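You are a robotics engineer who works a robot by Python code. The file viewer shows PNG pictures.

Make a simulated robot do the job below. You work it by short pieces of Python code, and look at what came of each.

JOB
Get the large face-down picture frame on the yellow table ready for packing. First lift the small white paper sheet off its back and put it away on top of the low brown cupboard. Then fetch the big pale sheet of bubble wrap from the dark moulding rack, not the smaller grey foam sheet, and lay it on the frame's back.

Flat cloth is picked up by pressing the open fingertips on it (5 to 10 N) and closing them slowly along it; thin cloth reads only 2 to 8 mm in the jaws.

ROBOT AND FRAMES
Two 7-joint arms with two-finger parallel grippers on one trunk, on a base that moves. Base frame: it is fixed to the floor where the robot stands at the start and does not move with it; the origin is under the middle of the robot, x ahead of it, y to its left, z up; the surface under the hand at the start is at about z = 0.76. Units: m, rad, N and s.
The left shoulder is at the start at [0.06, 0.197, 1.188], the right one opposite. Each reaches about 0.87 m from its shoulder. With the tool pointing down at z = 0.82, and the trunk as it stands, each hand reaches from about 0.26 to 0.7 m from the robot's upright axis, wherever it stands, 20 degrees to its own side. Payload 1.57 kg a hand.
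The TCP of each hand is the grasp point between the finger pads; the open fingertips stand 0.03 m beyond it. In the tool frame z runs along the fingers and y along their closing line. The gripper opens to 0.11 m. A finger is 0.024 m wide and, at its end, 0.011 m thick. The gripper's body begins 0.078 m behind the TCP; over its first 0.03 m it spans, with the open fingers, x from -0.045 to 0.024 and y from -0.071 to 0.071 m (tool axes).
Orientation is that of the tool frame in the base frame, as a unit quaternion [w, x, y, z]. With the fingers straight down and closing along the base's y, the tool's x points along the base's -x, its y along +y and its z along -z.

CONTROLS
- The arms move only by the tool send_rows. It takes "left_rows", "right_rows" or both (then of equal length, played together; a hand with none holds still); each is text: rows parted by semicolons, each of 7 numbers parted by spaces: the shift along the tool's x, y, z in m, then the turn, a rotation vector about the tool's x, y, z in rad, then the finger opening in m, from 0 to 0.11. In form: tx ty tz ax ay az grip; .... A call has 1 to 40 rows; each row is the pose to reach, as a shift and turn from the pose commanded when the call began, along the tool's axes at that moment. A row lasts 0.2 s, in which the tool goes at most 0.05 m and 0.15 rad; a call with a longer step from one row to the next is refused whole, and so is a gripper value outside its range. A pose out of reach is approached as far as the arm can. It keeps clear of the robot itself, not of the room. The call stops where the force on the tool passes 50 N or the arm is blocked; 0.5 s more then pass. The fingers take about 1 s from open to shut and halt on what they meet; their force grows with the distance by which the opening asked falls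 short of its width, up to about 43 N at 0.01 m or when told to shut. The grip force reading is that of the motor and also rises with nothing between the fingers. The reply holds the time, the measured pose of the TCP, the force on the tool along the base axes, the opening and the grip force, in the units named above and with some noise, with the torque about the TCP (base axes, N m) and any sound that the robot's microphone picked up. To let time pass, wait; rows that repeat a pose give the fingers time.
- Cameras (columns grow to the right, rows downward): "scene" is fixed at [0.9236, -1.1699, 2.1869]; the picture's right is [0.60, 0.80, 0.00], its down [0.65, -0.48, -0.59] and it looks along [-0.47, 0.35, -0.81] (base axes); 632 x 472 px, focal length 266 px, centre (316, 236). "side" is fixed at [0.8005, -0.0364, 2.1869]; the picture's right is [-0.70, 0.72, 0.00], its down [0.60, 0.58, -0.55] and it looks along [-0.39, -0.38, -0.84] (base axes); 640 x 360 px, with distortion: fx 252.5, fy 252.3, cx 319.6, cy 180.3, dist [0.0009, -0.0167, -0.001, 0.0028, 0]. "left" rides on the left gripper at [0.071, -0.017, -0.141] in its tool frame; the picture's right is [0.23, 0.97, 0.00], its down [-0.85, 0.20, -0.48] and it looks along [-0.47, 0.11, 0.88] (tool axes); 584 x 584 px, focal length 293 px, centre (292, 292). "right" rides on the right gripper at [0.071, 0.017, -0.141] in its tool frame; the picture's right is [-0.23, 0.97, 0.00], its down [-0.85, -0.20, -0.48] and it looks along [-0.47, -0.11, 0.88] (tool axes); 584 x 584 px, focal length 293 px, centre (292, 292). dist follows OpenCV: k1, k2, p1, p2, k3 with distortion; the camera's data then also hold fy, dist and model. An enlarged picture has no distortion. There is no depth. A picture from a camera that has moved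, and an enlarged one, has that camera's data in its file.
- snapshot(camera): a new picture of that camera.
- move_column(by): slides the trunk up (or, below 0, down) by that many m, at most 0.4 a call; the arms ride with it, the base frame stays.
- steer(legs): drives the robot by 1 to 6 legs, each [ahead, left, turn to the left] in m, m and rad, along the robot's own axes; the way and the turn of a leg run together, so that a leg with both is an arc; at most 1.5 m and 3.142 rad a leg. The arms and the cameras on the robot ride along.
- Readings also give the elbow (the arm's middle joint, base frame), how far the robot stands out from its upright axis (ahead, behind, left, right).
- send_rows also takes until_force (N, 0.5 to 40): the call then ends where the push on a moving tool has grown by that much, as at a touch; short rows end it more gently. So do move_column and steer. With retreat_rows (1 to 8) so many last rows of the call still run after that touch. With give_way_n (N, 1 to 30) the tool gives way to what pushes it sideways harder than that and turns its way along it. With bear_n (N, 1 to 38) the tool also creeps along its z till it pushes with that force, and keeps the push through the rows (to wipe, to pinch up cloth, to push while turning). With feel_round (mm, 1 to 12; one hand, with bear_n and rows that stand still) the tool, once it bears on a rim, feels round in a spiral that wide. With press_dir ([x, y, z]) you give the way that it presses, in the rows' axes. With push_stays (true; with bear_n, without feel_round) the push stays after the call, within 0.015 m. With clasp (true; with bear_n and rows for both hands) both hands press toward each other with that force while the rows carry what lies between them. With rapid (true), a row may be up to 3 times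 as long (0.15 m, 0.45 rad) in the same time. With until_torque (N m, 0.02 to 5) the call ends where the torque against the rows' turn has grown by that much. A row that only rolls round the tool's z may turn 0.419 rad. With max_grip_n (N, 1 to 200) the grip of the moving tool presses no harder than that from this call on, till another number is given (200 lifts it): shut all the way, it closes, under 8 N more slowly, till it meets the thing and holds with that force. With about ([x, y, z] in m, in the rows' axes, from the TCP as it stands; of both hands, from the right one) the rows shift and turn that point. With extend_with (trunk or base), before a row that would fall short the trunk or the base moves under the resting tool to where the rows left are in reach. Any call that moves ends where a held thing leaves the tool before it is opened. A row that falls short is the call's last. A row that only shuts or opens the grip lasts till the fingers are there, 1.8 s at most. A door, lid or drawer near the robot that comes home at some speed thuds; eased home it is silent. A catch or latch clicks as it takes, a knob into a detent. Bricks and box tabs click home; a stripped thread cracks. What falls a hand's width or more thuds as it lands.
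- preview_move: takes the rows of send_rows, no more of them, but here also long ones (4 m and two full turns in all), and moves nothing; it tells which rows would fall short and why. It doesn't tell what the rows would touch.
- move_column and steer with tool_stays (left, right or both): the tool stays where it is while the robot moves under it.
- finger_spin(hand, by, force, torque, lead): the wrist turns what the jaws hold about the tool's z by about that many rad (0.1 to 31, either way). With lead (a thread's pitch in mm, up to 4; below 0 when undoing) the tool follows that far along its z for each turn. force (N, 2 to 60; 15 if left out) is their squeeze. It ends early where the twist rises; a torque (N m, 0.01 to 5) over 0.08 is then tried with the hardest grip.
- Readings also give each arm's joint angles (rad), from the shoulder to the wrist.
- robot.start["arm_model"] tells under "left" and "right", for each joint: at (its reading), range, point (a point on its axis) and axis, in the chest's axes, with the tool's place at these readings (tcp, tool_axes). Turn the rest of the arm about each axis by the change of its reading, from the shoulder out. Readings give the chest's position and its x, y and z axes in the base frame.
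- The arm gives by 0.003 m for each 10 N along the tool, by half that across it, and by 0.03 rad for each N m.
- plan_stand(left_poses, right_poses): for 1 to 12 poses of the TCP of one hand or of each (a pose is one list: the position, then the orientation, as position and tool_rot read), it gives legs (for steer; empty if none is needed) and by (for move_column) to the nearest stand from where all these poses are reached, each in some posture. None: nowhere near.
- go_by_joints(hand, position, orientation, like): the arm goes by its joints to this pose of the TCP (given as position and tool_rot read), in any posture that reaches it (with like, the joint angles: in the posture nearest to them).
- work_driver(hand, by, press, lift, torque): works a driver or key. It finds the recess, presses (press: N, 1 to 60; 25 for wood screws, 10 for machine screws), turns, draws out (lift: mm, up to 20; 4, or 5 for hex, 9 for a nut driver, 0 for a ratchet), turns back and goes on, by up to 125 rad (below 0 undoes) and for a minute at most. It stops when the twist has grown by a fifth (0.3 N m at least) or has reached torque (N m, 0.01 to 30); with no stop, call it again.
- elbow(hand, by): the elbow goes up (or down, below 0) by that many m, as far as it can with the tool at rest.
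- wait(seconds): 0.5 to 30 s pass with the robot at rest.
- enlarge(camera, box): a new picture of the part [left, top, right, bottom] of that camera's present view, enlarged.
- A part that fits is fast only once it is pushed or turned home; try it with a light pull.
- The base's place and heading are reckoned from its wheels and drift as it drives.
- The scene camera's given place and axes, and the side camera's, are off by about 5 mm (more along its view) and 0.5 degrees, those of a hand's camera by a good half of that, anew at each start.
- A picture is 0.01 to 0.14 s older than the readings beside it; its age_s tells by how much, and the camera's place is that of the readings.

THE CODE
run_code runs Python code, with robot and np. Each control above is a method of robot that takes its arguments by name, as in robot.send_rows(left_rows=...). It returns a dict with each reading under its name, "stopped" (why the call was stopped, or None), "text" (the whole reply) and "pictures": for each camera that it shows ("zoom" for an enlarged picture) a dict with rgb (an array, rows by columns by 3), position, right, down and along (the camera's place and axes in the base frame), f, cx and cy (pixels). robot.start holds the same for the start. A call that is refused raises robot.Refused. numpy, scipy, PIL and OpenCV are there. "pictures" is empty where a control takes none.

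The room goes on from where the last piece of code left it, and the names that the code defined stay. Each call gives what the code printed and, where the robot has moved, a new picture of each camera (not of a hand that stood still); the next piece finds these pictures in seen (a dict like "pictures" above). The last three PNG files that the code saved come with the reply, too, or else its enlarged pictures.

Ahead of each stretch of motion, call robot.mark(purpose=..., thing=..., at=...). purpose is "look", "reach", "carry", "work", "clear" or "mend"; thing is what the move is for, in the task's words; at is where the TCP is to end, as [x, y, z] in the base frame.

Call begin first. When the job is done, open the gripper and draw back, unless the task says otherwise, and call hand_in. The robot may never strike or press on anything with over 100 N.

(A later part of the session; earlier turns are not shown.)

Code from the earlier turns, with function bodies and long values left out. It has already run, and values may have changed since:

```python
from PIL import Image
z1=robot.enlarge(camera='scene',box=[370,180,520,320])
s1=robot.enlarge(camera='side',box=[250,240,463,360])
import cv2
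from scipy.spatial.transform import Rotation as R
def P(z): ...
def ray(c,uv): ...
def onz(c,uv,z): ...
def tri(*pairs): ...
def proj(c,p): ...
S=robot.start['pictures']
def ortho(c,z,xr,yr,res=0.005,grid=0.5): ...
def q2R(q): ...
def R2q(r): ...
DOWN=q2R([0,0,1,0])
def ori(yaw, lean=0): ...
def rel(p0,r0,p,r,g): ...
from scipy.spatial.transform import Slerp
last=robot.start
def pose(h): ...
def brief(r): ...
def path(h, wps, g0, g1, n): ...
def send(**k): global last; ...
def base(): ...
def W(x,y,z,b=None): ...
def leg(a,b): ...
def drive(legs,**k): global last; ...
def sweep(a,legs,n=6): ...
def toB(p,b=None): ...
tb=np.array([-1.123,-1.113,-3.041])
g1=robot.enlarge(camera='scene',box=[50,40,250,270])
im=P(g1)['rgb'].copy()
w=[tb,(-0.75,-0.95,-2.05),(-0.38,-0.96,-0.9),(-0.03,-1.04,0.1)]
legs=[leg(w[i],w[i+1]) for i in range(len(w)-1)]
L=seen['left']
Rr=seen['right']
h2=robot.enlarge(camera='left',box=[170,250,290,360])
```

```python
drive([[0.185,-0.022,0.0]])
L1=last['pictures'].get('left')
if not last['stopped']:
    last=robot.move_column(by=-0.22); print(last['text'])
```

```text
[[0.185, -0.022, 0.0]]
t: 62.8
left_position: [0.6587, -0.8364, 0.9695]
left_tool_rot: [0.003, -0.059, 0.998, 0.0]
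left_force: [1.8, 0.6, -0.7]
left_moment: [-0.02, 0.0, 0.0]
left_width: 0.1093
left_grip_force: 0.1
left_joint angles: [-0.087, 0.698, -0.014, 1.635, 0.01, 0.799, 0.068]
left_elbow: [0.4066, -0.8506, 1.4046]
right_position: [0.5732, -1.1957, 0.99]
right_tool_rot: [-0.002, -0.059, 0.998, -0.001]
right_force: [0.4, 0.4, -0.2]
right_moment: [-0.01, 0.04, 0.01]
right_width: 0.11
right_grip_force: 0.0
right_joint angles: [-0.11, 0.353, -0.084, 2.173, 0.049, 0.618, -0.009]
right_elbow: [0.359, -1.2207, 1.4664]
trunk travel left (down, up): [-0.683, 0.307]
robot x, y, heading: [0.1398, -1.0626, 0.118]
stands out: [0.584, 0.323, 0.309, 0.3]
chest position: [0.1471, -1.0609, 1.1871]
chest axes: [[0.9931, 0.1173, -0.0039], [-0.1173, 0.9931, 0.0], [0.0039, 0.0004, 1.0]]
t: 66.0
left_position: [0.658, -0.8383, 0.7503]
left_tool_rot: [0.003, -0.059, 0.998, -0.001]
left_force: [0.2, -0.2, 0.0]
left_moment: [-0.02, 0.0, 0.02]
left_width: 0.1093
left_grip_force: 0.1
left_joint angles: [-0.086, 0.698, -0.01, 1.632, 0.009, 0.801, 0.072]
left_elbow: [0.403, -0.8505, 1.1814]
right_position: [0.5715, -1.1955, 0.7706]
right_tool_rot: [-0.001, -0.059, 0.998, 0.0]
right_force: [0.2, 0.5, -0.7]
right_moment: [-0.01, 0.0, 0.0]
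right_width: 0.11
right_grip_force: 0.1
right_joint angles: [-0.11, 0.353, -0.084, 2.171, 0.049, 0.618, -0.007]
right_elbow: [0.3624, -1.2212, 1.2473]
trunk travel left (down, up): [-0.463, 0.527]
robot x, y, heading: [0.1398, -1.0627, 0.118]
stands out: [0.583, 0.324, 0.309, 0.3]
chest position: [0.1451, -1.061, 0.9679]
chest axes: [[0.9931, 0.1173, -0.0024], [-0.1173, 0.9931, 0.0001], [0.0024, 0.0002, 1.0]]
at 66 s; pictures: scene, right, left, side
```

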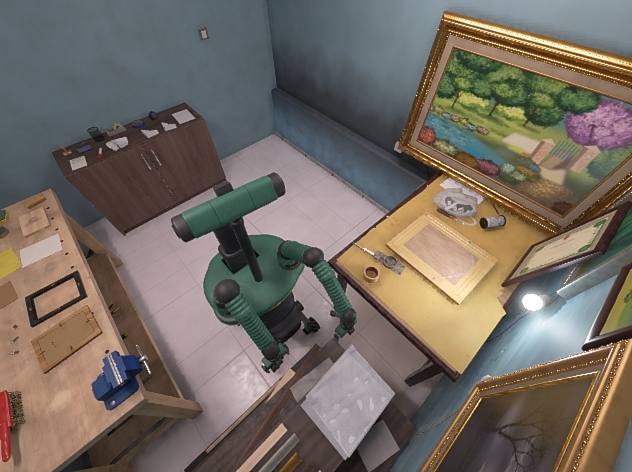

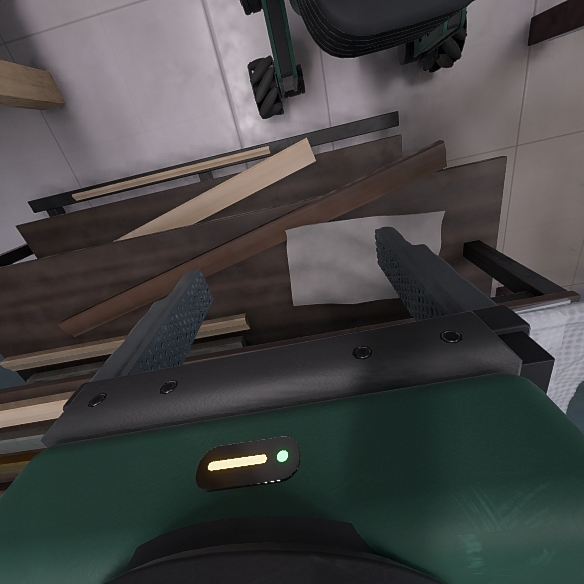

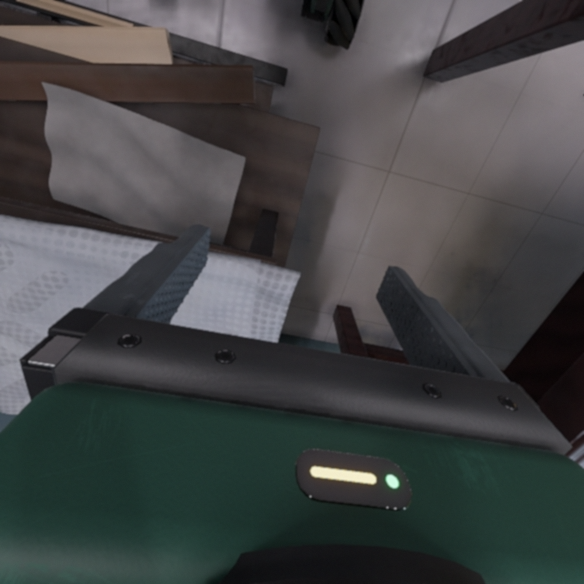

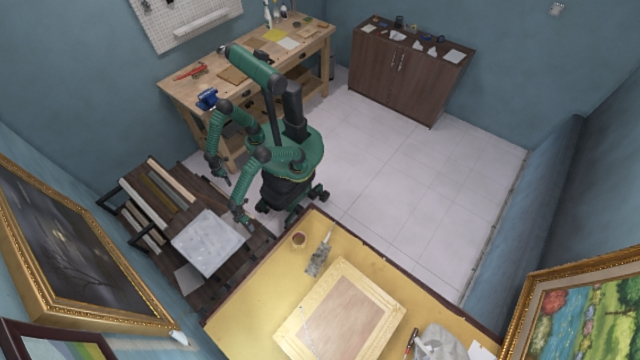

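```python
L=seen['left'];Rr=seen['right']
i1=robot.enlarge(camera='left',box=[190,220,320,350]); i2=robot.enlarge(camera='right',box=[484,260,584,360])
p,e=tri((L,(301,273)),(h2,(462,296))); print(p,e,toB(p))
for z in (0.585,0.595,0.605): print([toB(onz(L,u,z)).round(3) for u in [(301,273),(263,262),(160,241),(60,226),(0,215)]])
def rb(yaw,lean=0): return R.from_euler('z',base()[2])*R.from_euler('y',-lean)*R.from_euler('z',yaw)*DOWN
for x in (0.655,0.67):
    print(robot.preview_move(left_rows=rel(*pose('left'),W(x,0.115,0.615),rb(-np.pi/2),0.07),right_rows=rel(*pose('right'),W(x,-0.125,0.615),rb(np.pi/2),0.07))['text'])
```

```text
[ 0.7149 -0.8055  0.598 ] 0.0001 [0.60138002 0.18770703 0.598     ]
[array([0.607, 0.19 , 0.585]), array([0.604, 0.144, 0.585]), array([0.605, 0.031, 0.585]), array([ 0.612, -0.073,  0.585]), array([ 0.614, -0.133,  0.585])]
[array([0.603, 0.188, 0.595]), array([0.599, 0.145, 0.595]), array([0.6  , 0.034, 0.595]), array([ 0.607, -0.066,  0.595]), array([ 0.609, -0.124,  0.595])]
[array([0.598, 0.187, 0.605]), array([0.595, 0.145, 0.605]), array([0.596, 0.038, 0.605]), array([ 0.603, -0.059,  0.605]), array([ 0.604, -0.114,  0.605])]
every row is in reach
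every row is in reach
at 66 s; pictures: scene, side, 063_zoom.png, 064_zoom.png
```

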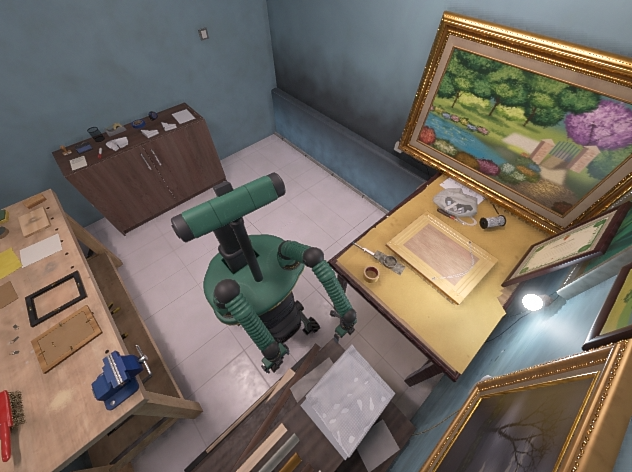

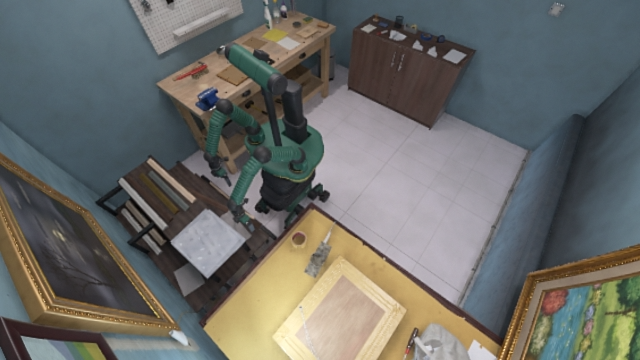

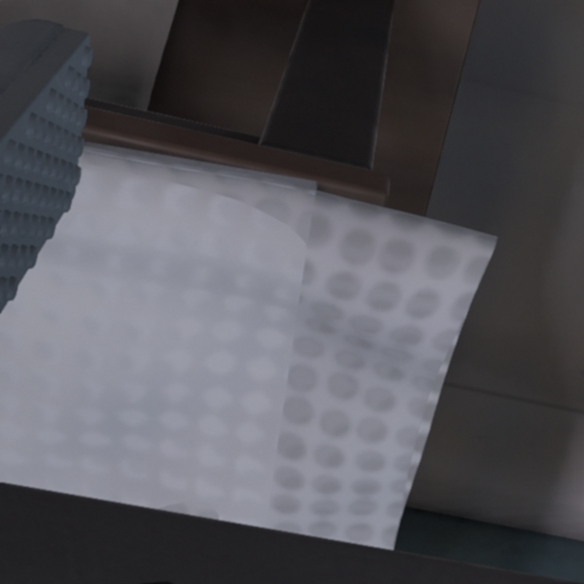

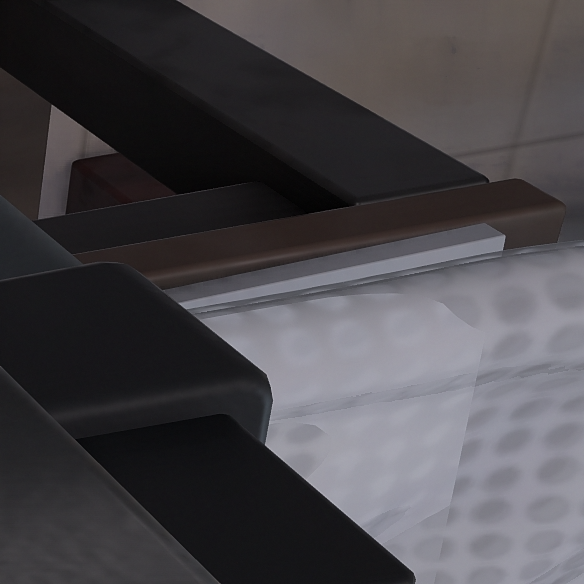

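```python
p,e=tri((i1,(317,182)),(i2,(505,236))); print('board corner',toB(p),e)
pl=W(0.656,0.122,0.65); pr=W(0.664,-0.11,0.65)
RL=rb(-np.pi/2+0.03); RR=rb(np.pi/2+0.03)
lr=path('left',[(W(0.645,0.125,0.695),RL),(pl,RL)],0.11,0.07,17)
rr=path('right',[(W(0.65,-0.113,0.70),RR),(pr,RR)],0.11,0.07,17)
pv=robot.preview_move(left_rows=lr,right_rows=rr)['text']; print(pv)
if 'every row' in pv:
    robot.mark(purpose='reach',thing='big pale sheet of bubble wrap',at=W(0.656,0.122,0.622).tolist())
    send(left_rows=lr,right_rows=rr)
    robot.enlarge(camera='scene',box=[280,320,410,460])
```

```text
board corner [0.60485493 0.14057015 0.5861    ] 0.0027
every row is in reach
t: 69.9
left_position: [0.7768, -0.863, 0.6497]
left_tool_rot: [-0.003, 0.653, 0.758, 0.002]
left_force: [-0.3, -1.4, 0.0]
left_moment: [0.04, 0.02, 0.0]
left_width: 0.0702
left_grip_force: 0.0
left_joint angles: [-0.017, 1.318, 0.298, 0.784, -0.339, 1.073, -1.278]
left_elbow: [0.4859, -0.8373, 1.0141]
right_position: [0.8131, -1.0927, 0.6495]
right_tool_rot: [0.002, 0.757, -0.654, 0.001]
right_force: [-0.6, 0.5, -0.1]
right_moment: [0.01, 0.0, -0.01]
right_width: 0.0704
right_grip_force: 0.1
right_joint angles: [-0.061, 1.375, 0.262, 0.649, -0.288, 1.14, -1.365]
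right_elbow: [0.5294, -1.1838, 0.9958]
left joints allow a turn about the tool's z of: [1.92, -4.712]
right joints allow a turn about the tool's z of: [4.538, -1.745]
trunk travel left (down, up): [-0.463, 0.527]
robot x, y, heading: [0.1398, -1.0627, 0.118]
stands out: [0.719, 0.323, 0.309, 0.3]
chest position: [0.1464, -1.0599, 0.9677]
chest axes: [[0.9931, 0.1173, -0.0037], [-0.1173, 0.9931, 0.0], [0.0037, 0.0005, 1.0]]
at 70 s; pictures: scene, right, left, side, 070_zoom.png
```

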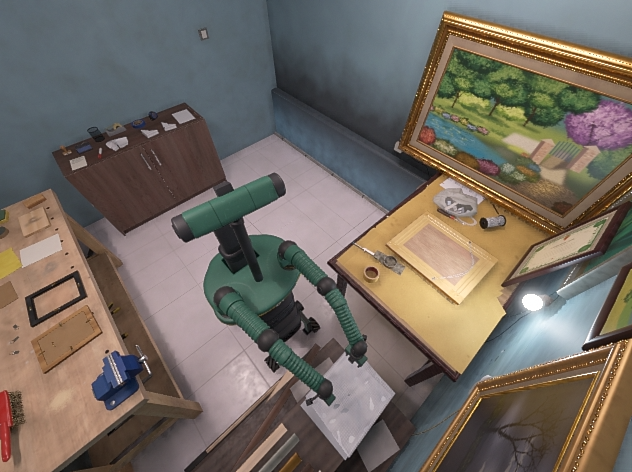

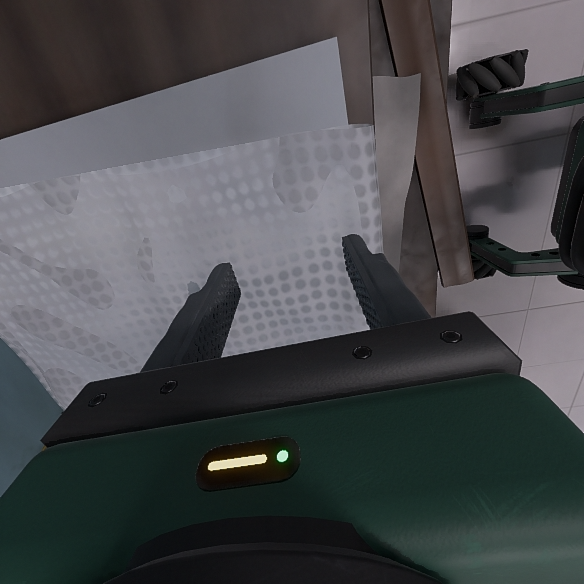

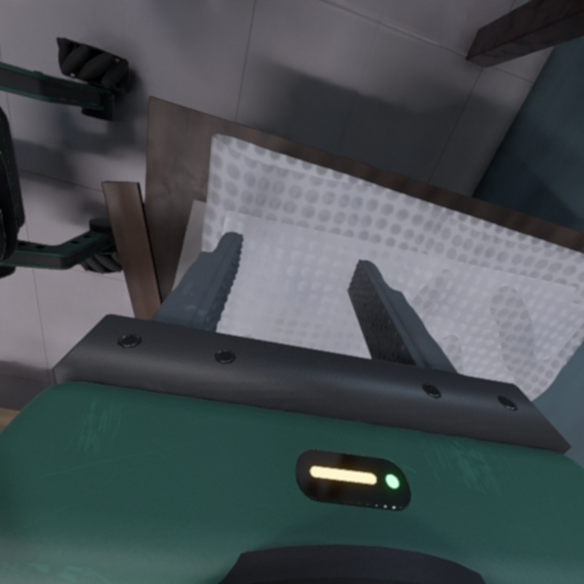

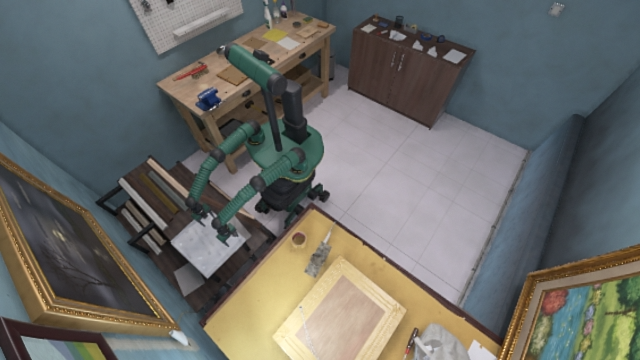

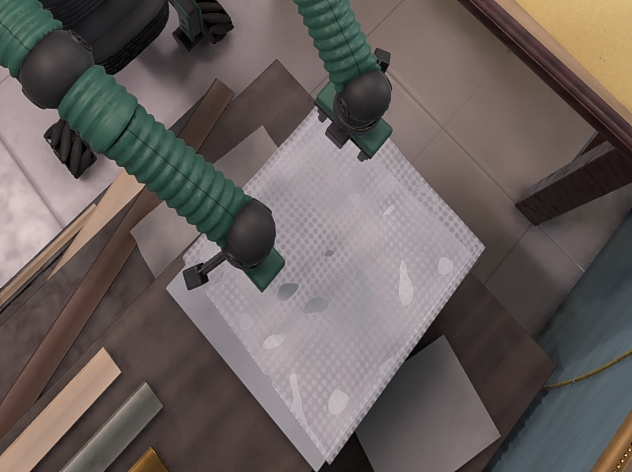

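```python
L=seen['left'];Rr=seen['right']
print('L wrap corner',toB(onz(L,(213,135),0.595)).round(3),'board corner',toB(onz(L,(226,210),0.587)).round(3),toB(onz(L,(570,283),0.587)).round(3))
print('R wrap corner',toB(onz(Rr,(373,124),0.595)).round(3),toB(onz(Rr,(382,250),0.595)).round(3),'board',toB(onz(Rr,(337,37),0.587)).round(3),toB(onz(Rr,(359,230),0.587)).round(3))
print(toB(pose('left')[0]),toB(pose('right')[0]))
```

```text
L wrap corner [0.594 0.182 0.595] board corner [0.607 0.138 0.587] [0.877 0.152 0.587]
R wrap corner [ 0.602 -0.175  0.595] [ 0.601 -0.096  0.595] board [ 0.616 -0.219  0.587] [ 0.615 -0.111  0.587]
[0.6560803  0.12331961 0.6497    ] [ 0.66508613 -0.10905653  0.6495    ]
at 70 s; pictures: none, as the robot has not moved
```

```python
def lin(h,p,r,g0,g1,n):
    p0,r0=pose(h); sl=Slerp([0,1],R.concatenate([r0,r]))
    return ';'.join(rel(p0,r0,p0+(np.array(p)-p0)*u,sl(u),g0+(g1-g0)*u) for u in np.arange(1,n+1)/n)
send(left_rows=lin('left',W(0.658,0.119,0.612),RL,.07,.07,9),right_rows=lin('right',W(0.666,-0.112,0.612),RR,.07,.07,9),until_force=3);
```

```text
t: 71.9
left_position: [0.7776, -0.866, 0.6287]
left_tool_rot: [0.002, 0.652, 0.759, 0.002]
left_force: [0.1, 0.3, 0.2]
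left_moment: [0.02, 0.02, 0.02]
left_width: 0.0702
left_grip_force: 0.2
left_joint angles: [-0.024, 1.37, 0.297, 0.747, -0.337, 1.051, -1.281]
left_elbow: [0.489, -0.8392, 0.9977]
right_position: [0.8135, -1.0963, 0.6291]
right_tool_rot: [-0.002, 0.757, -0.654, -0.001]
right_force: [0.0, -0.8, 0.2]
right_moment: [0.0, 0.05, -0.02]
right_width: 0.0704
right_grip_force: 0.1
right_joint angles: [-0.058, 1.424, 0.262, 0.621, -0.286, 1.114, -1.374]
right_elbow: [0.5303, -1.1879, 0.9808]
left joints allow a turn about the tool's z of: [1.745, -4.538]
right joints allow a turn about the tool's z of: [4.538, -1.745]
trunk travel left (down, up): [-0.463, 0.527]
robot x, y, heading: [0.1397, -1.0627, 0.118]
stands out: [0.719, 0.323, 0.309, 0.3]
chest position: [0.1449, -1.0593, 0.9677]
chest axes: [[0.9931, 0.1173, -0.0028], [-0.1173, 0.9931, -0.0001], [0.0028, 0.0004, 1.0]]
stopped in row 7 (left hand): the force on the tool changed by as much as was asked; the commanded pose now lies on the row's line, as far along as the tool got
at 72 s; pictures: scene, right, left, side
```

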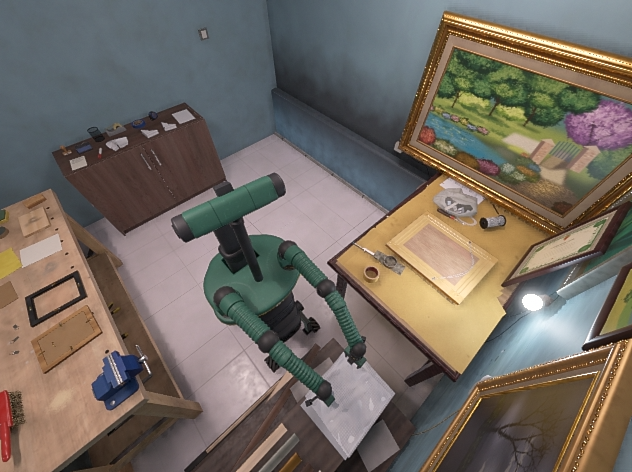

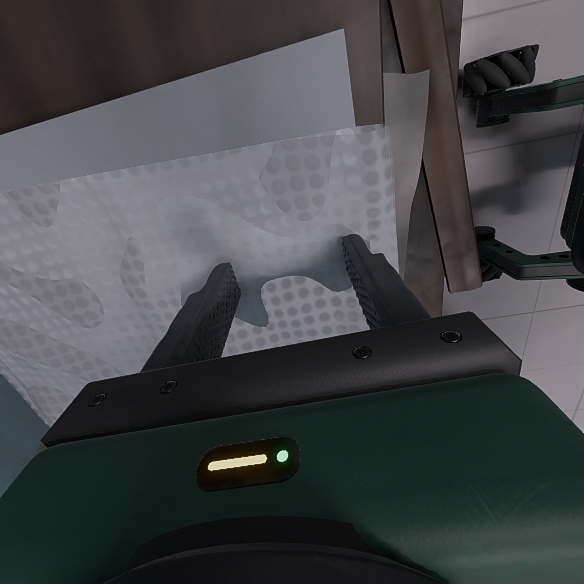

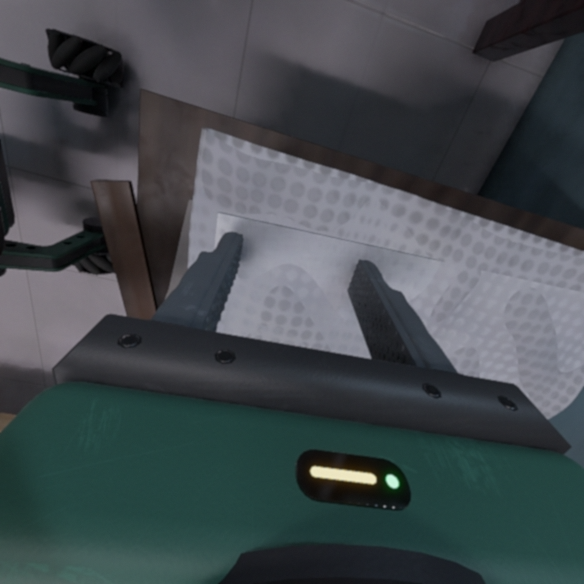

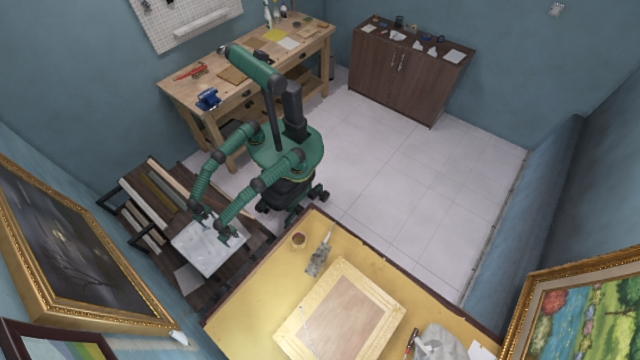

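```python
gs=[0.07]*4+list(np.linspace(0.07,0,16)[1:])+[0]*4
sh=[0]*4+list(np.linspace(0,0.009,16)[1:])+[0.009]*4
try:
    send(left_rows=';'.join('0 %.4f 0 0 0 0 %.4f'%(-s,g) for s,g in zip(sh,gs)),right_rows=';'.join('0 %.4f 0 0 0 0 %.4f'%(s,g) for s,g in zip(sh,gs)),bear_n=7)
    robot.enlarge(camera='scene',box=[280,320,410,460])
except robot.Refused as e: print('refused',e)
```

```text
t: 79.7
left_position: [0.7698, -0.8685, 0.6282]
left_tool_rot: [0.004, 0.654, 0.757, 0.001]
left_force: [1.2, -1.3, 5.2]
left_mean force: [0.76, -0.16, 7.07]
left_moment: [-0.03, -0.01, -0.05]
left_width: 0.008
left_grip_force: 40.7
left_joint angles: [-0.016, 1.337, 0.297, 0.824, -0.337, 1.011, -1.274]
left_elbow: [0.4881, -0.8373, 1.0046]
right_position: [0.8051, -1.0964, 0.6289]
right_tool_rot: [-0.003, 0.758, -0.653, 0.0]
right_force: [0.9, 0.2, 8.6]
right_mean force: [1.06, 0.98, 6.52]
right_moment: [0.02, 0.05, 0.04]
right_width: 0.013
right_grip_force: 42.2
right_joint angles: [-0.049, 1.381, 0.258, 0.721, -0.29, 1.058, -1.361]
right_elbow: [0.5294, -1.1879, 0.9915]
left joints allow a turn about the tool's z of: [1.92, -4.712]
right joints allow a turn about the tool's z of: [4.712, -1.745]
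trunk travel left (down, up): [-0.463, 0.527]
robot x, y, heading: [0.1398, -1.0627, 0.118]
stands out: [0.711, 0.323, 0.309, 0.3]
chest position: [0.1442, -1.0594, 0.9659]
chest axes: [[0.9931, 0.1173, -0.0015], [-0.1173, 0.9931, 0.0], [0.0015, 0.0002, 1.0]]
at 80 s; pictures: scene, right, left, side, 075_zoom.png
```

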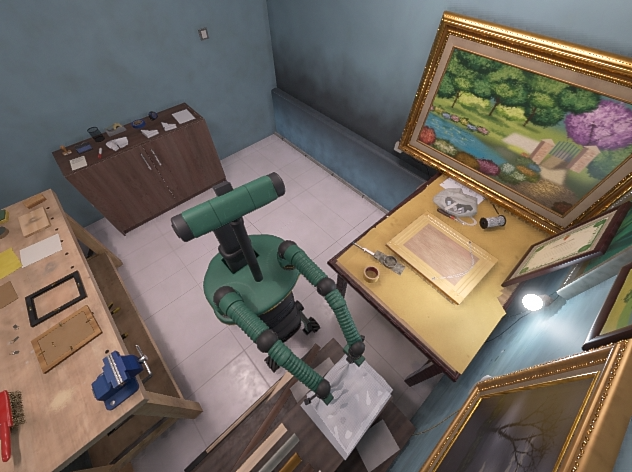

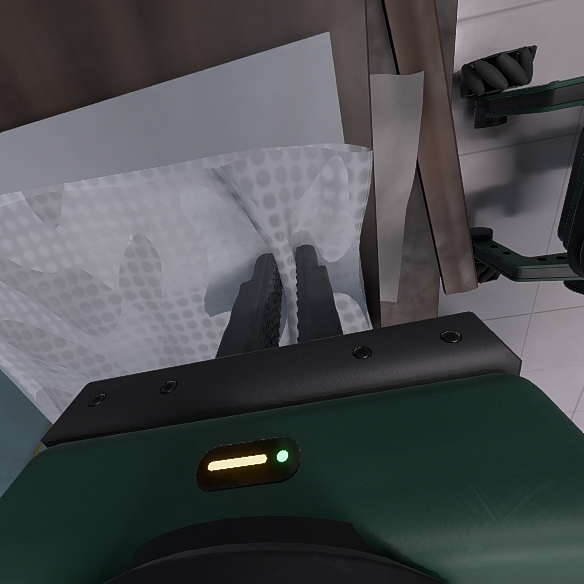

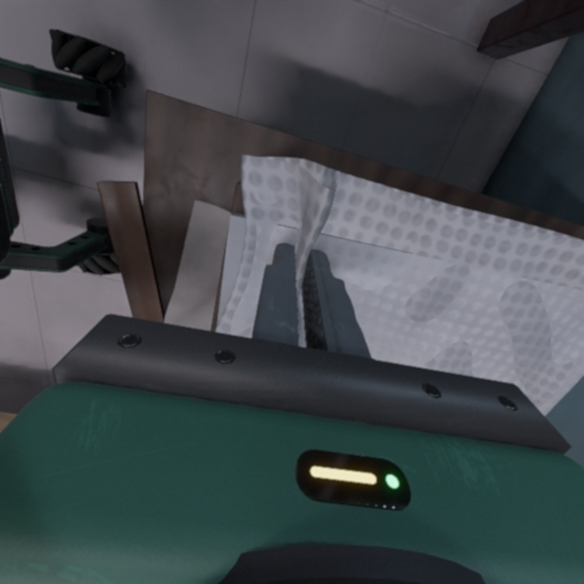

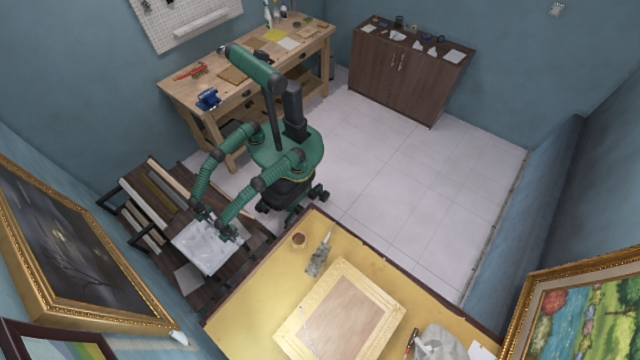

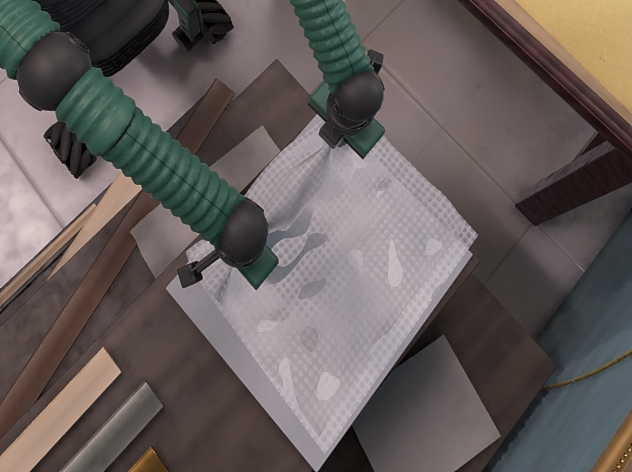

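```python
robot.mark(purpose='carry',thing='big pale sheet of bubble wrap',at=[0.58,0.09,0.82])
last=robot.move_column(by=0.32); print(last['text'])
j1=robot.enlarge(camera='scene',box=[260,290,430,460]); j2=robot.enlarge(camera='side',box=[150,150,290,290])
```

```text
t: 83.9
left_position: [0.7703, -0.8666, 0.9437]
left_tool_rot: [0.001, 0.653, 0.757, 0.0]
left_force: [0.1, -0.6, 1.2]
left_moment: [-0.03, 0.02, -0.02]
left_width: 0.008
left_grip_force: 40.2
left_joint angles: [-0.014, 1.339, 0.3, 0.831, -0.347, 1.007, -1.267]
left_elbow: [0.4915, -0.8321, 1.328]
right_position: [0.8059, -1.0973, 0.9434]
right_tool_rot: [-0.001, 0.758, -0.653, -0.002]
right_force: [0.6, 0.3, 0.7]
right_moment: [0.04, 0.03, 0.0]
right_width: 0.0128
right_grip_force: 40.1
right_joint angles: [-0.045, 1.382, 0.262, 0.733, -0.295, 1.051, -1.356]
right_elbow: [0.5315, -1.1876, 1.3124]
trunk travel left (down, up): [-0.783, 0.207]
robot x, y, heading: [0.1398, -1.0627, 0.118]
stands out: [0.711, 0.323, 0.309, 0.3]
chest position: [0.1462, -1.0599, 1.2874]
chest axes: [[0.9931, 0.1173, -0.0037], [-0.1173, 0.9931, 0.0], [0.0036, 0.0004, 1.0]]
at 84 s; pictures: scene, right, left, side, 078_zoom.png, 079_zoom.png
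```

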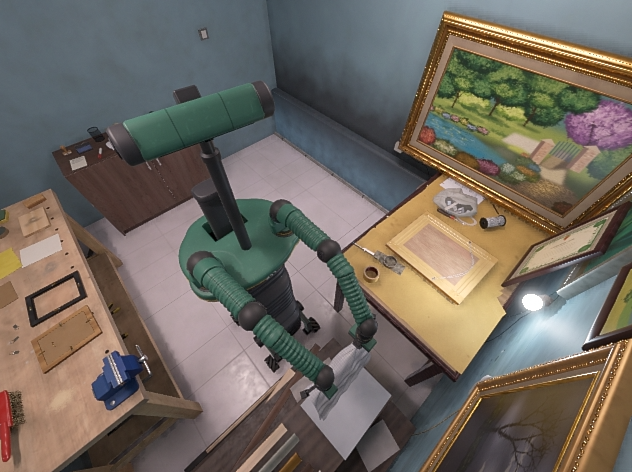

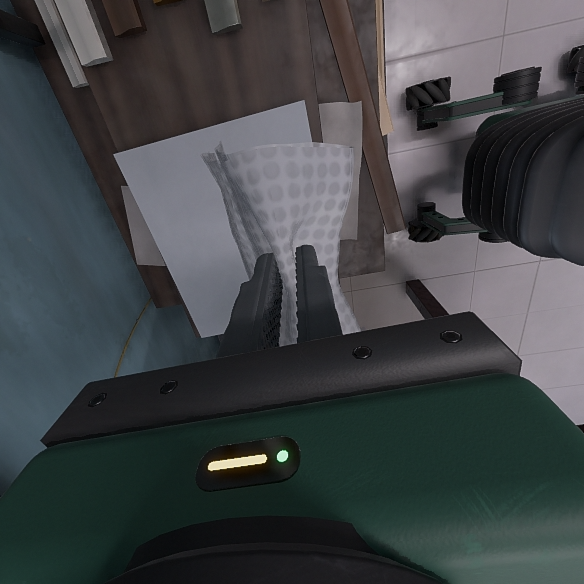

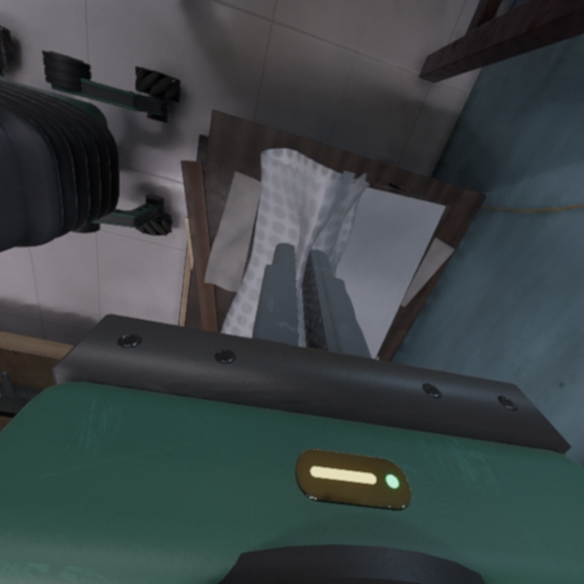

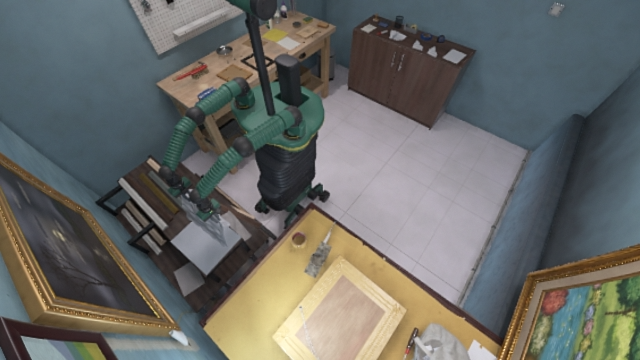

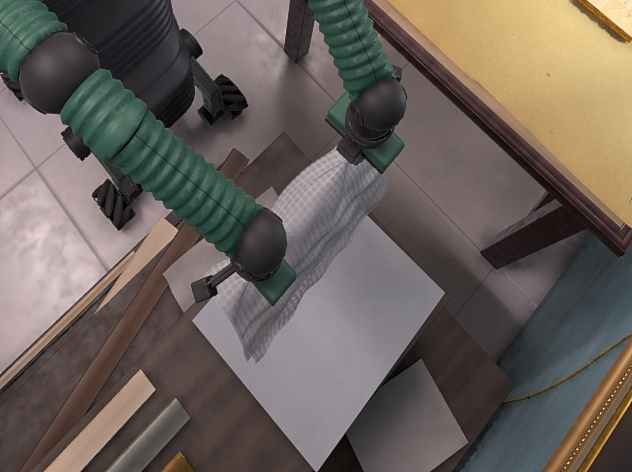

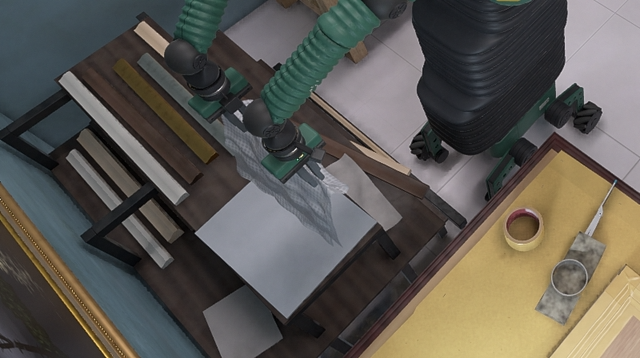

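```python
print(tri((j1,(250,363)),(j2,(232,160))),tri((j1,(381,207)),(j2,(341,246))))
def onx(c,uv,x,b):
    o,d=ray(c,uv); n=np.array([np.cos(b[2]),np.sin(b[2]),0]); t=(x+n[:2]@b[:2]-n@o)/(n@d); return toB(o+t*d,b).round(3)
tb=np.array([0.157,-1.025,0.115])
print([onx(j2,(341,246),x,tb) for x in (0.63,0.65,0.67)])
FC=[onz(z1,u,0.79) for u in [(115,216),(254,103),(498,268),(362,419)]]; print(np.round(FC,3),np.mean(FC,0))
print([onz(s1,u,0.785).round(3) for u in [(272,44),(467,206),(71,287)]], onz(S['right'],(235,227),0.784),onz(S['left'],(301,0),0.784),onz(S['left'],(258,335),0.784))
print(toB(pose('left')[0]),toB(pose('right')[0]))
def hands(x,z,lean,y=0.0,yaw=0.0,half=0.1165):
    # fingertip line centre at (x,y,z) in robot axes -> TCP poses
    out=[]
    Rw=R.from_euler('z',base()[2]+yaw)
    for sg in (1,-1):
        r=Rw*R.from_euler('y',-lean)*R.from_euler('z',-sg*np.pi/2)*DOWN
        out.append((W(x,y,z)+Rw.apply([0,sg*half,0])-0.03*r.apply([0,0,1]),r))
    return out
hl,hr=hands(0.68,1.11,0.5)
lr=path('left',[hl],0,0,12); rr=path('right',[hr],0,0,12)
print(robot.preview_move(left_rows=lr,right_rows=rr)['text'])
for x,l in [(0.8,0.6),(0.8,0.7),(0.82,0.7),(0.82,0.8)]:
    a,b=hands(x,1.03,l); print(x,l,robot.preview_move(left_rows=rel(*pose('left'),*a,0),right_rows=rel(*pose('right'),*b,0))['text'])
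```

```text
(array([ 0.9047, -1.1337,  0.746 ]), np.float64(0.0083)) (array([ 0.851 , -0.7905,  0.6766]), np.float64(0.0172))
[array([ 0.63 , -0.819, -1.271]), array([ 0.65 , -0.538, -0.708]), array([ 0.67 , -0.256, -0.144])]
[[ 0.424 -0.248  0.79 ]
 [ 0.394  0.186  0.79 ]
 [ 0.918  0.225  0.79 ]
 [ 0.946 -0.214  0.79 ]] [ 0.670563   -0.01270744  0.79      ]
[array([ 0.418, -0.251,  0.785]), array([0.393, 0.168, 0.785]), array([ 0.935, -0.221,  0.785])] [ 0.42062096 -0.25785872  0.784     ] [0.39793767 0.17259307 0.784     ] [0.7375709  0.19692123 0.784     ]
[0.64920169 0.12050987 0.9437    ] [ 0.65739466 -0.11277692  0.9434    ]
every row is in reach
0.8 0.6 every row is in reach
0.8 0.7 every row is in reach
0.82 0.7 every row is in reach
0.82 0.8 every row is in reach
at 84 s; pictures: scene, side
```

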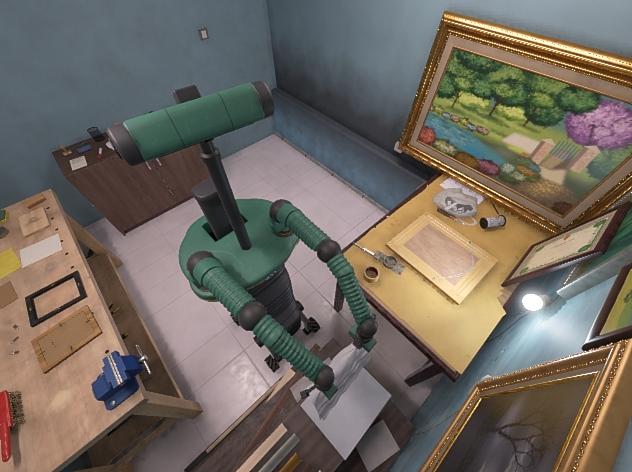

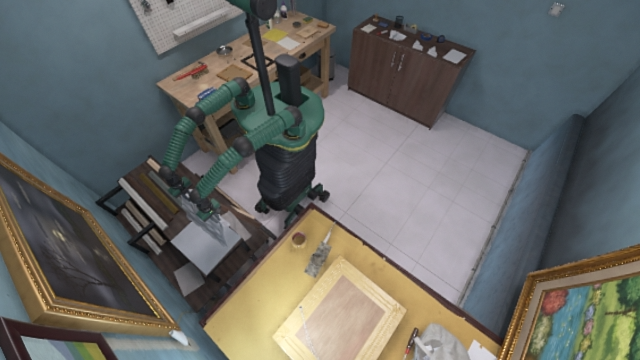

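```python
send(left_rows=lr,right_rows=rr)
if not last['stopped'] and min(last['left_width'],last['right_width'])>0.004:
    w=[tb,(-0.12,-0.93,0.09),(-0.16,-0.3,0.06),(-0.06,-0.07,0.06)]
    drive([leg(w[i],w[i+1]) for i in range(len(w)-1)])
k1=robot.enlarge(camera='scene',box=[350,130,530,320]); k2=robot.enlarge(camera='side',box=[250,220,463,360])
```

```text
t: 87.5
left_position: [0.7849, -0.8697, 1.1379]
left_tool_rot: [0.163, 0.644, 0.725, 0.181]
left_force: [0.0, -0.7, -1.5]
left_moment: [-0.02, 0.05, 0.01]
left_width: 0.0077
left_grip_force: 39.4
left_joint angles: [-0.023, 0.674, 0.209, 1.546, -0.454, 0.475, -1.056]
left_elbow: [0.3977, -0.844, 1.5089]
right_position: [0.8103, -1.0996, 1.1385]
right_tool_rot: [-0.185, 0.723, -0.644, 0.167]
right_force: [-0.6, 0.2, 0.1]
right_moment: [0.04, 0.0, 0.05]
right_width: 0.0129
right_grip_force: 41.1
right_joint angles: [-0.065, 0.656, 0.145, 1.567, -0.394, 0.449, -1.098]
right_elbow: [0.4399, -1.2039, 1.5131]
left joints allow a turn about the tool's z of: [2.269, -3.142]
right joints allow a turn about the tool's z of: [2.967, -2.269]
trunk travel left (down, up): [-0.783, 0.207]
robot x, y, heading: [0.1398, -1.0627, 0.118]
stands out: [0.689, 0.323, 0.309, 0.3]
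chest position: [0.1455, -1.0599, 1.2871]
chest axes: [[0.9931, 0.1173, -0.0029], [-0.1173, 0.9931, 0.0], [0.0029, 0.0004, 1.0]]
[[-0.265832622396914, 0.12284739868358384, -0.02499999999999991], [0.007318437295651013, 0.6312498153033673, -0.029999999999999805], [0.11361177548379268, 0.22358972353715248, 0.0]]
t: 94.8
left_position: [0.5845, 0.0422, 1.1376]
left_tool_rot: [0.171, 0.665, 0.705, 0.179]
left_force: [-0.2, -0.6, 0.2]
left_moment: [0.01, 0.04, 0.02]
left_width: 0.0077
left_grip_force: 39.3
left_joint angles: [-0.028, 0.674, 0.202, 1.55, -0.457, 0.466, -1.049]
left_elbow: [0.2014, 0.0904, 1.5071]
right_position: [0.5962, -0.1897, 1.1394]
right_tool_rot: [-0.179, 0.703, -0.666, 0.173]
right_force: [-0.7, 0.2, 0.4]
right_moment: [-0.01, -0.03, 0.02]
right_width: 0.0129
right_grip_force: 41.5
right_joint angles: [-0.065, 0.661, 0.145, 1.56, -0.394, 0.452, -1.098]
right_elbow: [0.2187, -0.2716, 1.5102]
trunk travel left (down, up): [-0.783, 0.207]
robot x, y, heading: [-0.0654, -0.1094, 0.054]
stands out: [0.689, 0.33, 0.293, 0.297]
chest position: [-0.0647, -0.1074, 1.2877]
chest axes: [[0.9985, 0.0539, -0.0018], [-0.0539, 0.9985, 0.0003], [0.0018, -0.0002, 1.0]]
at 95 s; pictures: scene, right, left, side, 089_zoom.png, 090_zoom.png
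```

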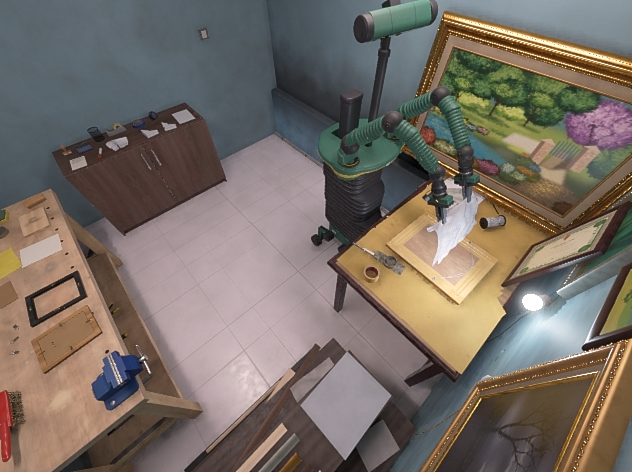

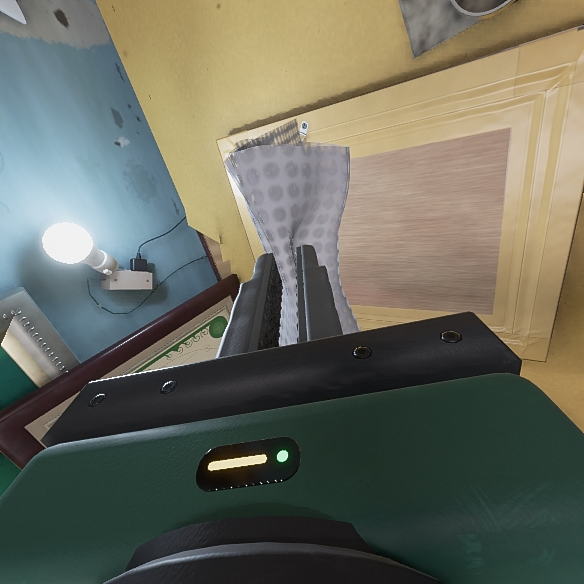

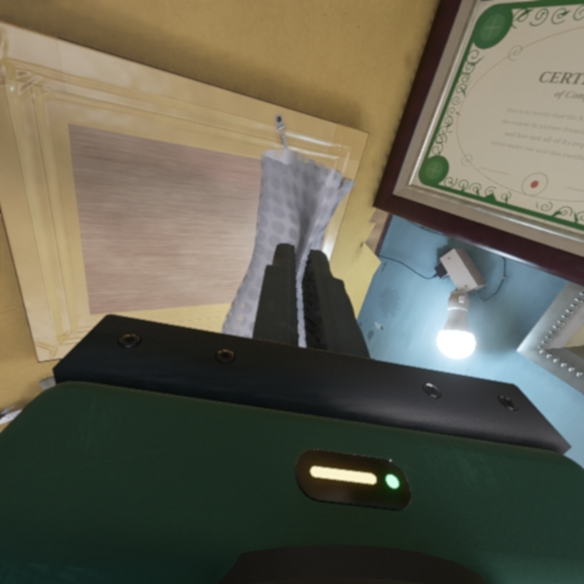

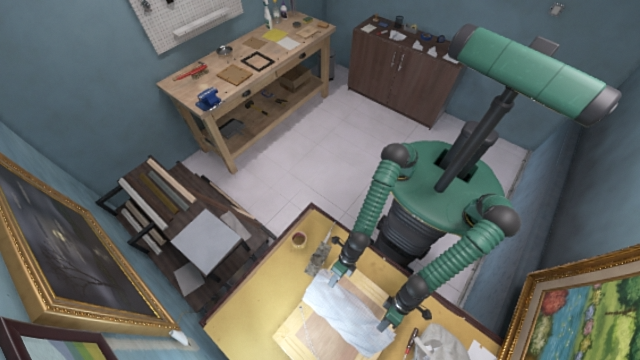

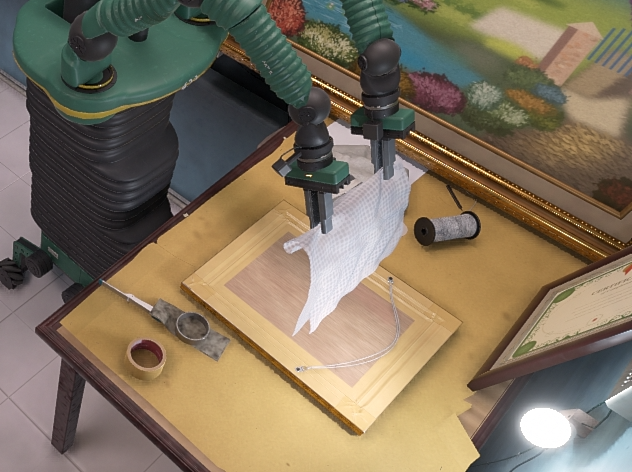

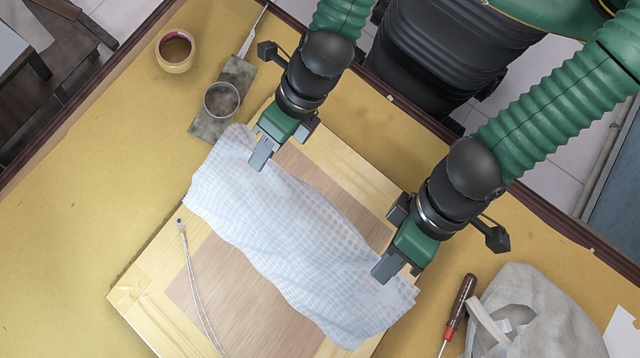

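```python
L=seen['left'];Rr=seen['right']
fc=[toB(onz(L,(368,132),0.784)),toB(onz(L,(38,361),0.784)),toB(onz(Rr,(216,139),0.784)),toB(onz(Rr,(546,362),0.784))]
print(np.round(fc,3),np.mean(fc,0))
print('hanger',toB(onz(L,(279,120),0.786)),toB(onz(Rr,(305,124),0.786)))
print('cert',toB(onz(L,(373,205),0.77)))
print(tri((k1,(293,336)),(k2,(183,203))),tri((k1,(406,228)),(k2,(352,351))))
m1=robot.enlarge(camera='scene',box=[410,175,510,275]); m2=robot.enlarge(camera='right',box=[200,90,380,270]); m3=robot.enlarge(camera='side',box=[290,255,420,360])
```

```text
[[ 0.987  0.22   0.784]
 [ 0.467 -0.219  0.784]
 [ 0.992 -0.213  0.784]
 [ 0.463  0.218  0.784]] [0.72732579 0.00150083 0.784     ]
hanger [0.80566822 0.1985658  0.786     ] [ 0.8054919  -0.19701596  0.786     ]
cert [1.07768993 0.09101747 0.77      ]
(array([ 0.7222, -0.2197,  0.898 ]), np.float64(0.0087)) (array([0.7009, 0.1271, 1.0138]), np.float64(0.0018))
at 96 s; pictures: 092_zoom.png, 093_zoom.png, 094_zoom.png
```

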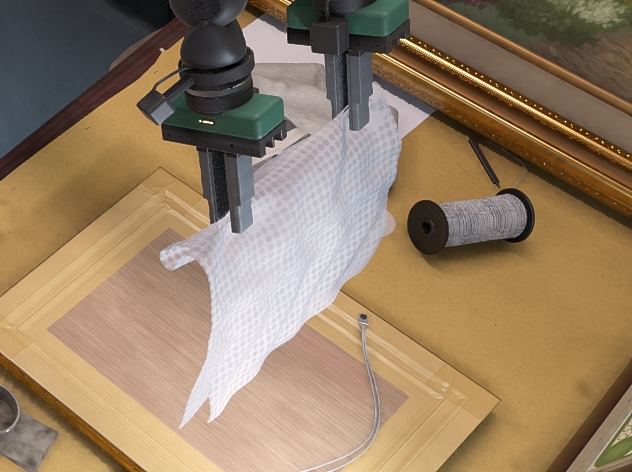

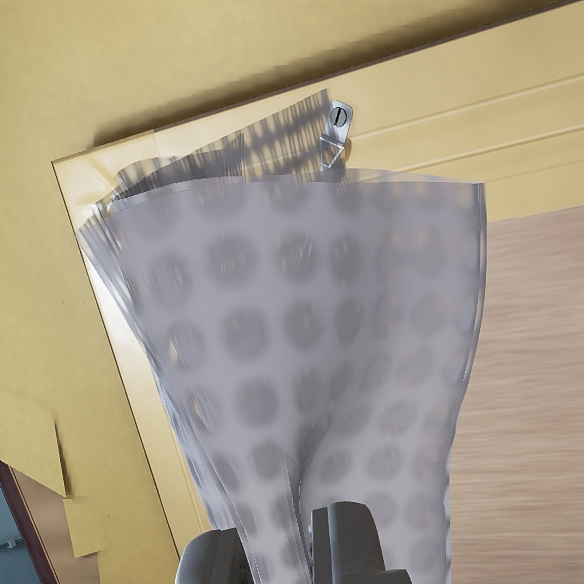

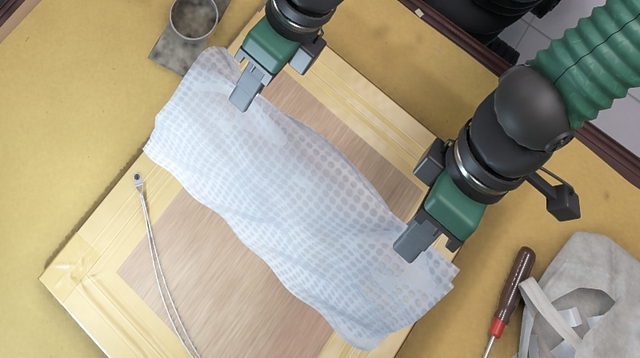

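```python
def shifted(c,d):
    c=dict(P(c)); c['position']=np.array(c['position'])+d; return c
# align the fixed cameras to the wheel frame by the hanger on the frame
hg=onz(Rr,(305,124),0.786)
dS=hg-onz(k1,(299,370),0.786); dD=hg-onz(m3,(137,177),0.786); print(dS,dD)
m1s=shifted(m1,dS); m3s=shifted(m3,dD)
for a,b in [((179,429),(328,88)),((209,423),(79,230)),((209,423),(125,168))]:
    p,e=tri((m1s,a),(m2,b)); print(toB(p).round(3),e,proj(m3s,p).round())
for u in [(179,429),(209,423),(262,368),(340,292),(384,240)]:
    print(u,[toB(onz(m1s,u,z)).round(3) for z in (0.88,0.9,0.92)])
for u in [(144,150),(220,215),(300,300),(350,345)]:
    print(u,[toB(onz(m3s,u,z)).round(3) for z in (0.9,1.0)])
```

```text
[-0.01339299 -0.06311373  0.        ] [-2.87623017e-03 -4.62525533e-02  2.22044605e-16]
[ 0.758 -0.205  0.884] 0.0024 [152. 136.]
[ 0.798 -0.202  0.966] 0.0315 [129. 152.]
[ 0.792 -0.207  0.954] 0.0187 [130. 147.]
(179, 429) [array([ 0.756, -0.204,  0.88 ]), array([ 0.759, -0.219,  0.9  ]), array([ 0.761, -0.234,  0.92 ])]
(209, 423) [array([ 0.774, -0.17 ,  0.88 ]), array([ 0.776, -0.185,  0.9  ]), array([ 0.778, -0.2  ,  0.92 ])]
(262, 368) [array([ 0.769, -0.054,  0.88 ]), array([ 0.772, -0.071,  0.9  ]), array([ 0.774, -0.088,  0.92 ])]
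(340, 292) [array([0.766, 0.123, 0.88 ]), array([0.769, 0.103, 0.9  ]), array([0.771, 0.083, 0.92 ])]
(384, 240) [array([0.756, 0.243, 0.88 ]), array([0.759, 0.221, 0.9  ]), array([0.761, 0.2  , 0.92 ])]
(144, 150) [array([ 0.78 , -0.198,  0.9  ]), array([ 0.786, -0.185,  1.   ])]
(220, 215) [array([ 0.77 , -0.068,  0.9  ]), array([ 0.778, -0.065,  1.   ])]
(300, 300) [array([0.775, 0.07 , 0.9  ]), array([0.782, 0.063, 1.   ])]
(350, 345) [array([0.772, 0.145, 0.9  ]), array([0.779, 0.132, 1.   ])]
at 96 s; pictures: none, as the robot has not moved
```

```python
FCo=W(0.7273,0.0015,0.784)
robot.mark(purpose='carry',thing='big pale sheet of bubble wrap',at=W(0.655,0.118,0.83).tolist())
drive([[0.055,0.008,0]])
fx,fy,_=toB(FCo); print(fx,fy)
def both(wps,n,g0=0,g1=0):
    hs=[hands(fx+x,z,l,y=fy+0.005) for x,z,l in wps]
    return dict(left_rows=path('left',[h[0] for h in hs],g0,g1,n),right_rows=path('right',[h[1] for h in hs],g0,g1,n))
kw=both([(0.05,1.07,0.5),(0.08,1.025,0.5),(0.072,0.995,0.45),(0.037,0.966,0.33),(0.002,0.927,0.22)],22)
pv=robot.preview_move(**kw)['text']; print(pv)
if 'every row' in pv and not last['stopped']:
    send(**kw)
robot.enlarge(camera='scene',box=[385,180,515,310]); robot.enlarge(camera='side',box=[260,250,430,360]);
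```

```text
[[0.055, 0.008, 0]]
t: 97.4
left_position: [0.6405, 0.053, 1.138]
left_tool_rot: [0.171, 0.665, 0.705, 0.179]
left_force: [0.2, 1.0, 0.1]
left_moment: [-0.05, 0.05, 0.08]
left_width: 0.0077
left_grip_force: 39.2
left_joint angles: [-0.03, 0.67, 0.201, 1.557, -0.459, 0.464, -1.045]
left_elbow: [0.2572, 0.1039, 1.5117]
right_position: [0.6502, -0.1793, 1.1398]
right_tool_rot: [-0.179, 0.703, -0.667, 0.173]
right_force: [0.2, 0.6, 0.2]
right_moment: [0.0, 0.01, 0.01]
right_width: 0.0129
right_grip_force: 41.1
right_joint angles: [-0.066, 0.656, 0.145, 1.567, -0.394, 0.449, -1.096]
right_elbow: [0.2775, -0.2579, 1.5143]
trunk travel left (down, up): [-0.783, 0.207]
robot x, y, heading: [-0.0115, -0.0981, 0.052]
stands out: [0.689, 0.329, 0.292, 0.302]
chest position: [-0.0095, -0.0961, 1.2881]
chest axes: [[0.9986, 0.0532, -0.0028], [-0.0533, 0.9986, -0.0002], [0.0028, 0.0003, 1.0]]
0.6728810665592269 -0.005528592769743733
every row is in reach
t: 102.4
left_position: [0.6501, 0.0529, 0.9549]
left_tool_rot: [0.076, 0.685, 0.72, 0.08]
left_force: [0.4, -0.2, -0.3]
left_moment: [0.02, -0.07, 0.02]
left_width: 0.0079
left_grip_force: 39.1
left_joint angles: [-0.016, 1.206, 0.257, 1.091, -0.426, 0.668, -1.18]
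left_elbow: [0.3394, 0.1052, 1.365]
right_position: [0.6632, -0.1806, 0.9559]
right_tool_rot: [-0.079, 0.722, -0.683, 0.076]
right_force: [-1.1, 0.6, 0.2]
right_moment: [-0.05, -0.02, 0.04]
right_width: 0.0128
right_grip_force: 40.6
right_joint angles: [-0.028, 1.203, 0.216, 1.087, -0.361, 0.665, -1.225]
right_elbow: [0.3581, -0.2574, 1.3671]
left joints allow a turn about the tool's z of: [2.094, -4.712]
right joints allow a turn about the tool's z of: [4.538, -2.094]
trunk travel left (down, up): [-0.783, 0.207]
robot x, y, heading: [-0.0117, -0.0982, 0.052]
stands out: [0.709, 0.329, 0.292, 0.302]
chest position: [-0.0088, -0.0969, 1.2865]
chest axes: [[0.9986, 0.0532, -0.0035], [-0.0532, 0.9986, 0.0], [0.0035, 0.0002, 1.0]]
at 103 s; pictures: scene, right, left, side, 098_zoom.png, 099_zoom.png
```

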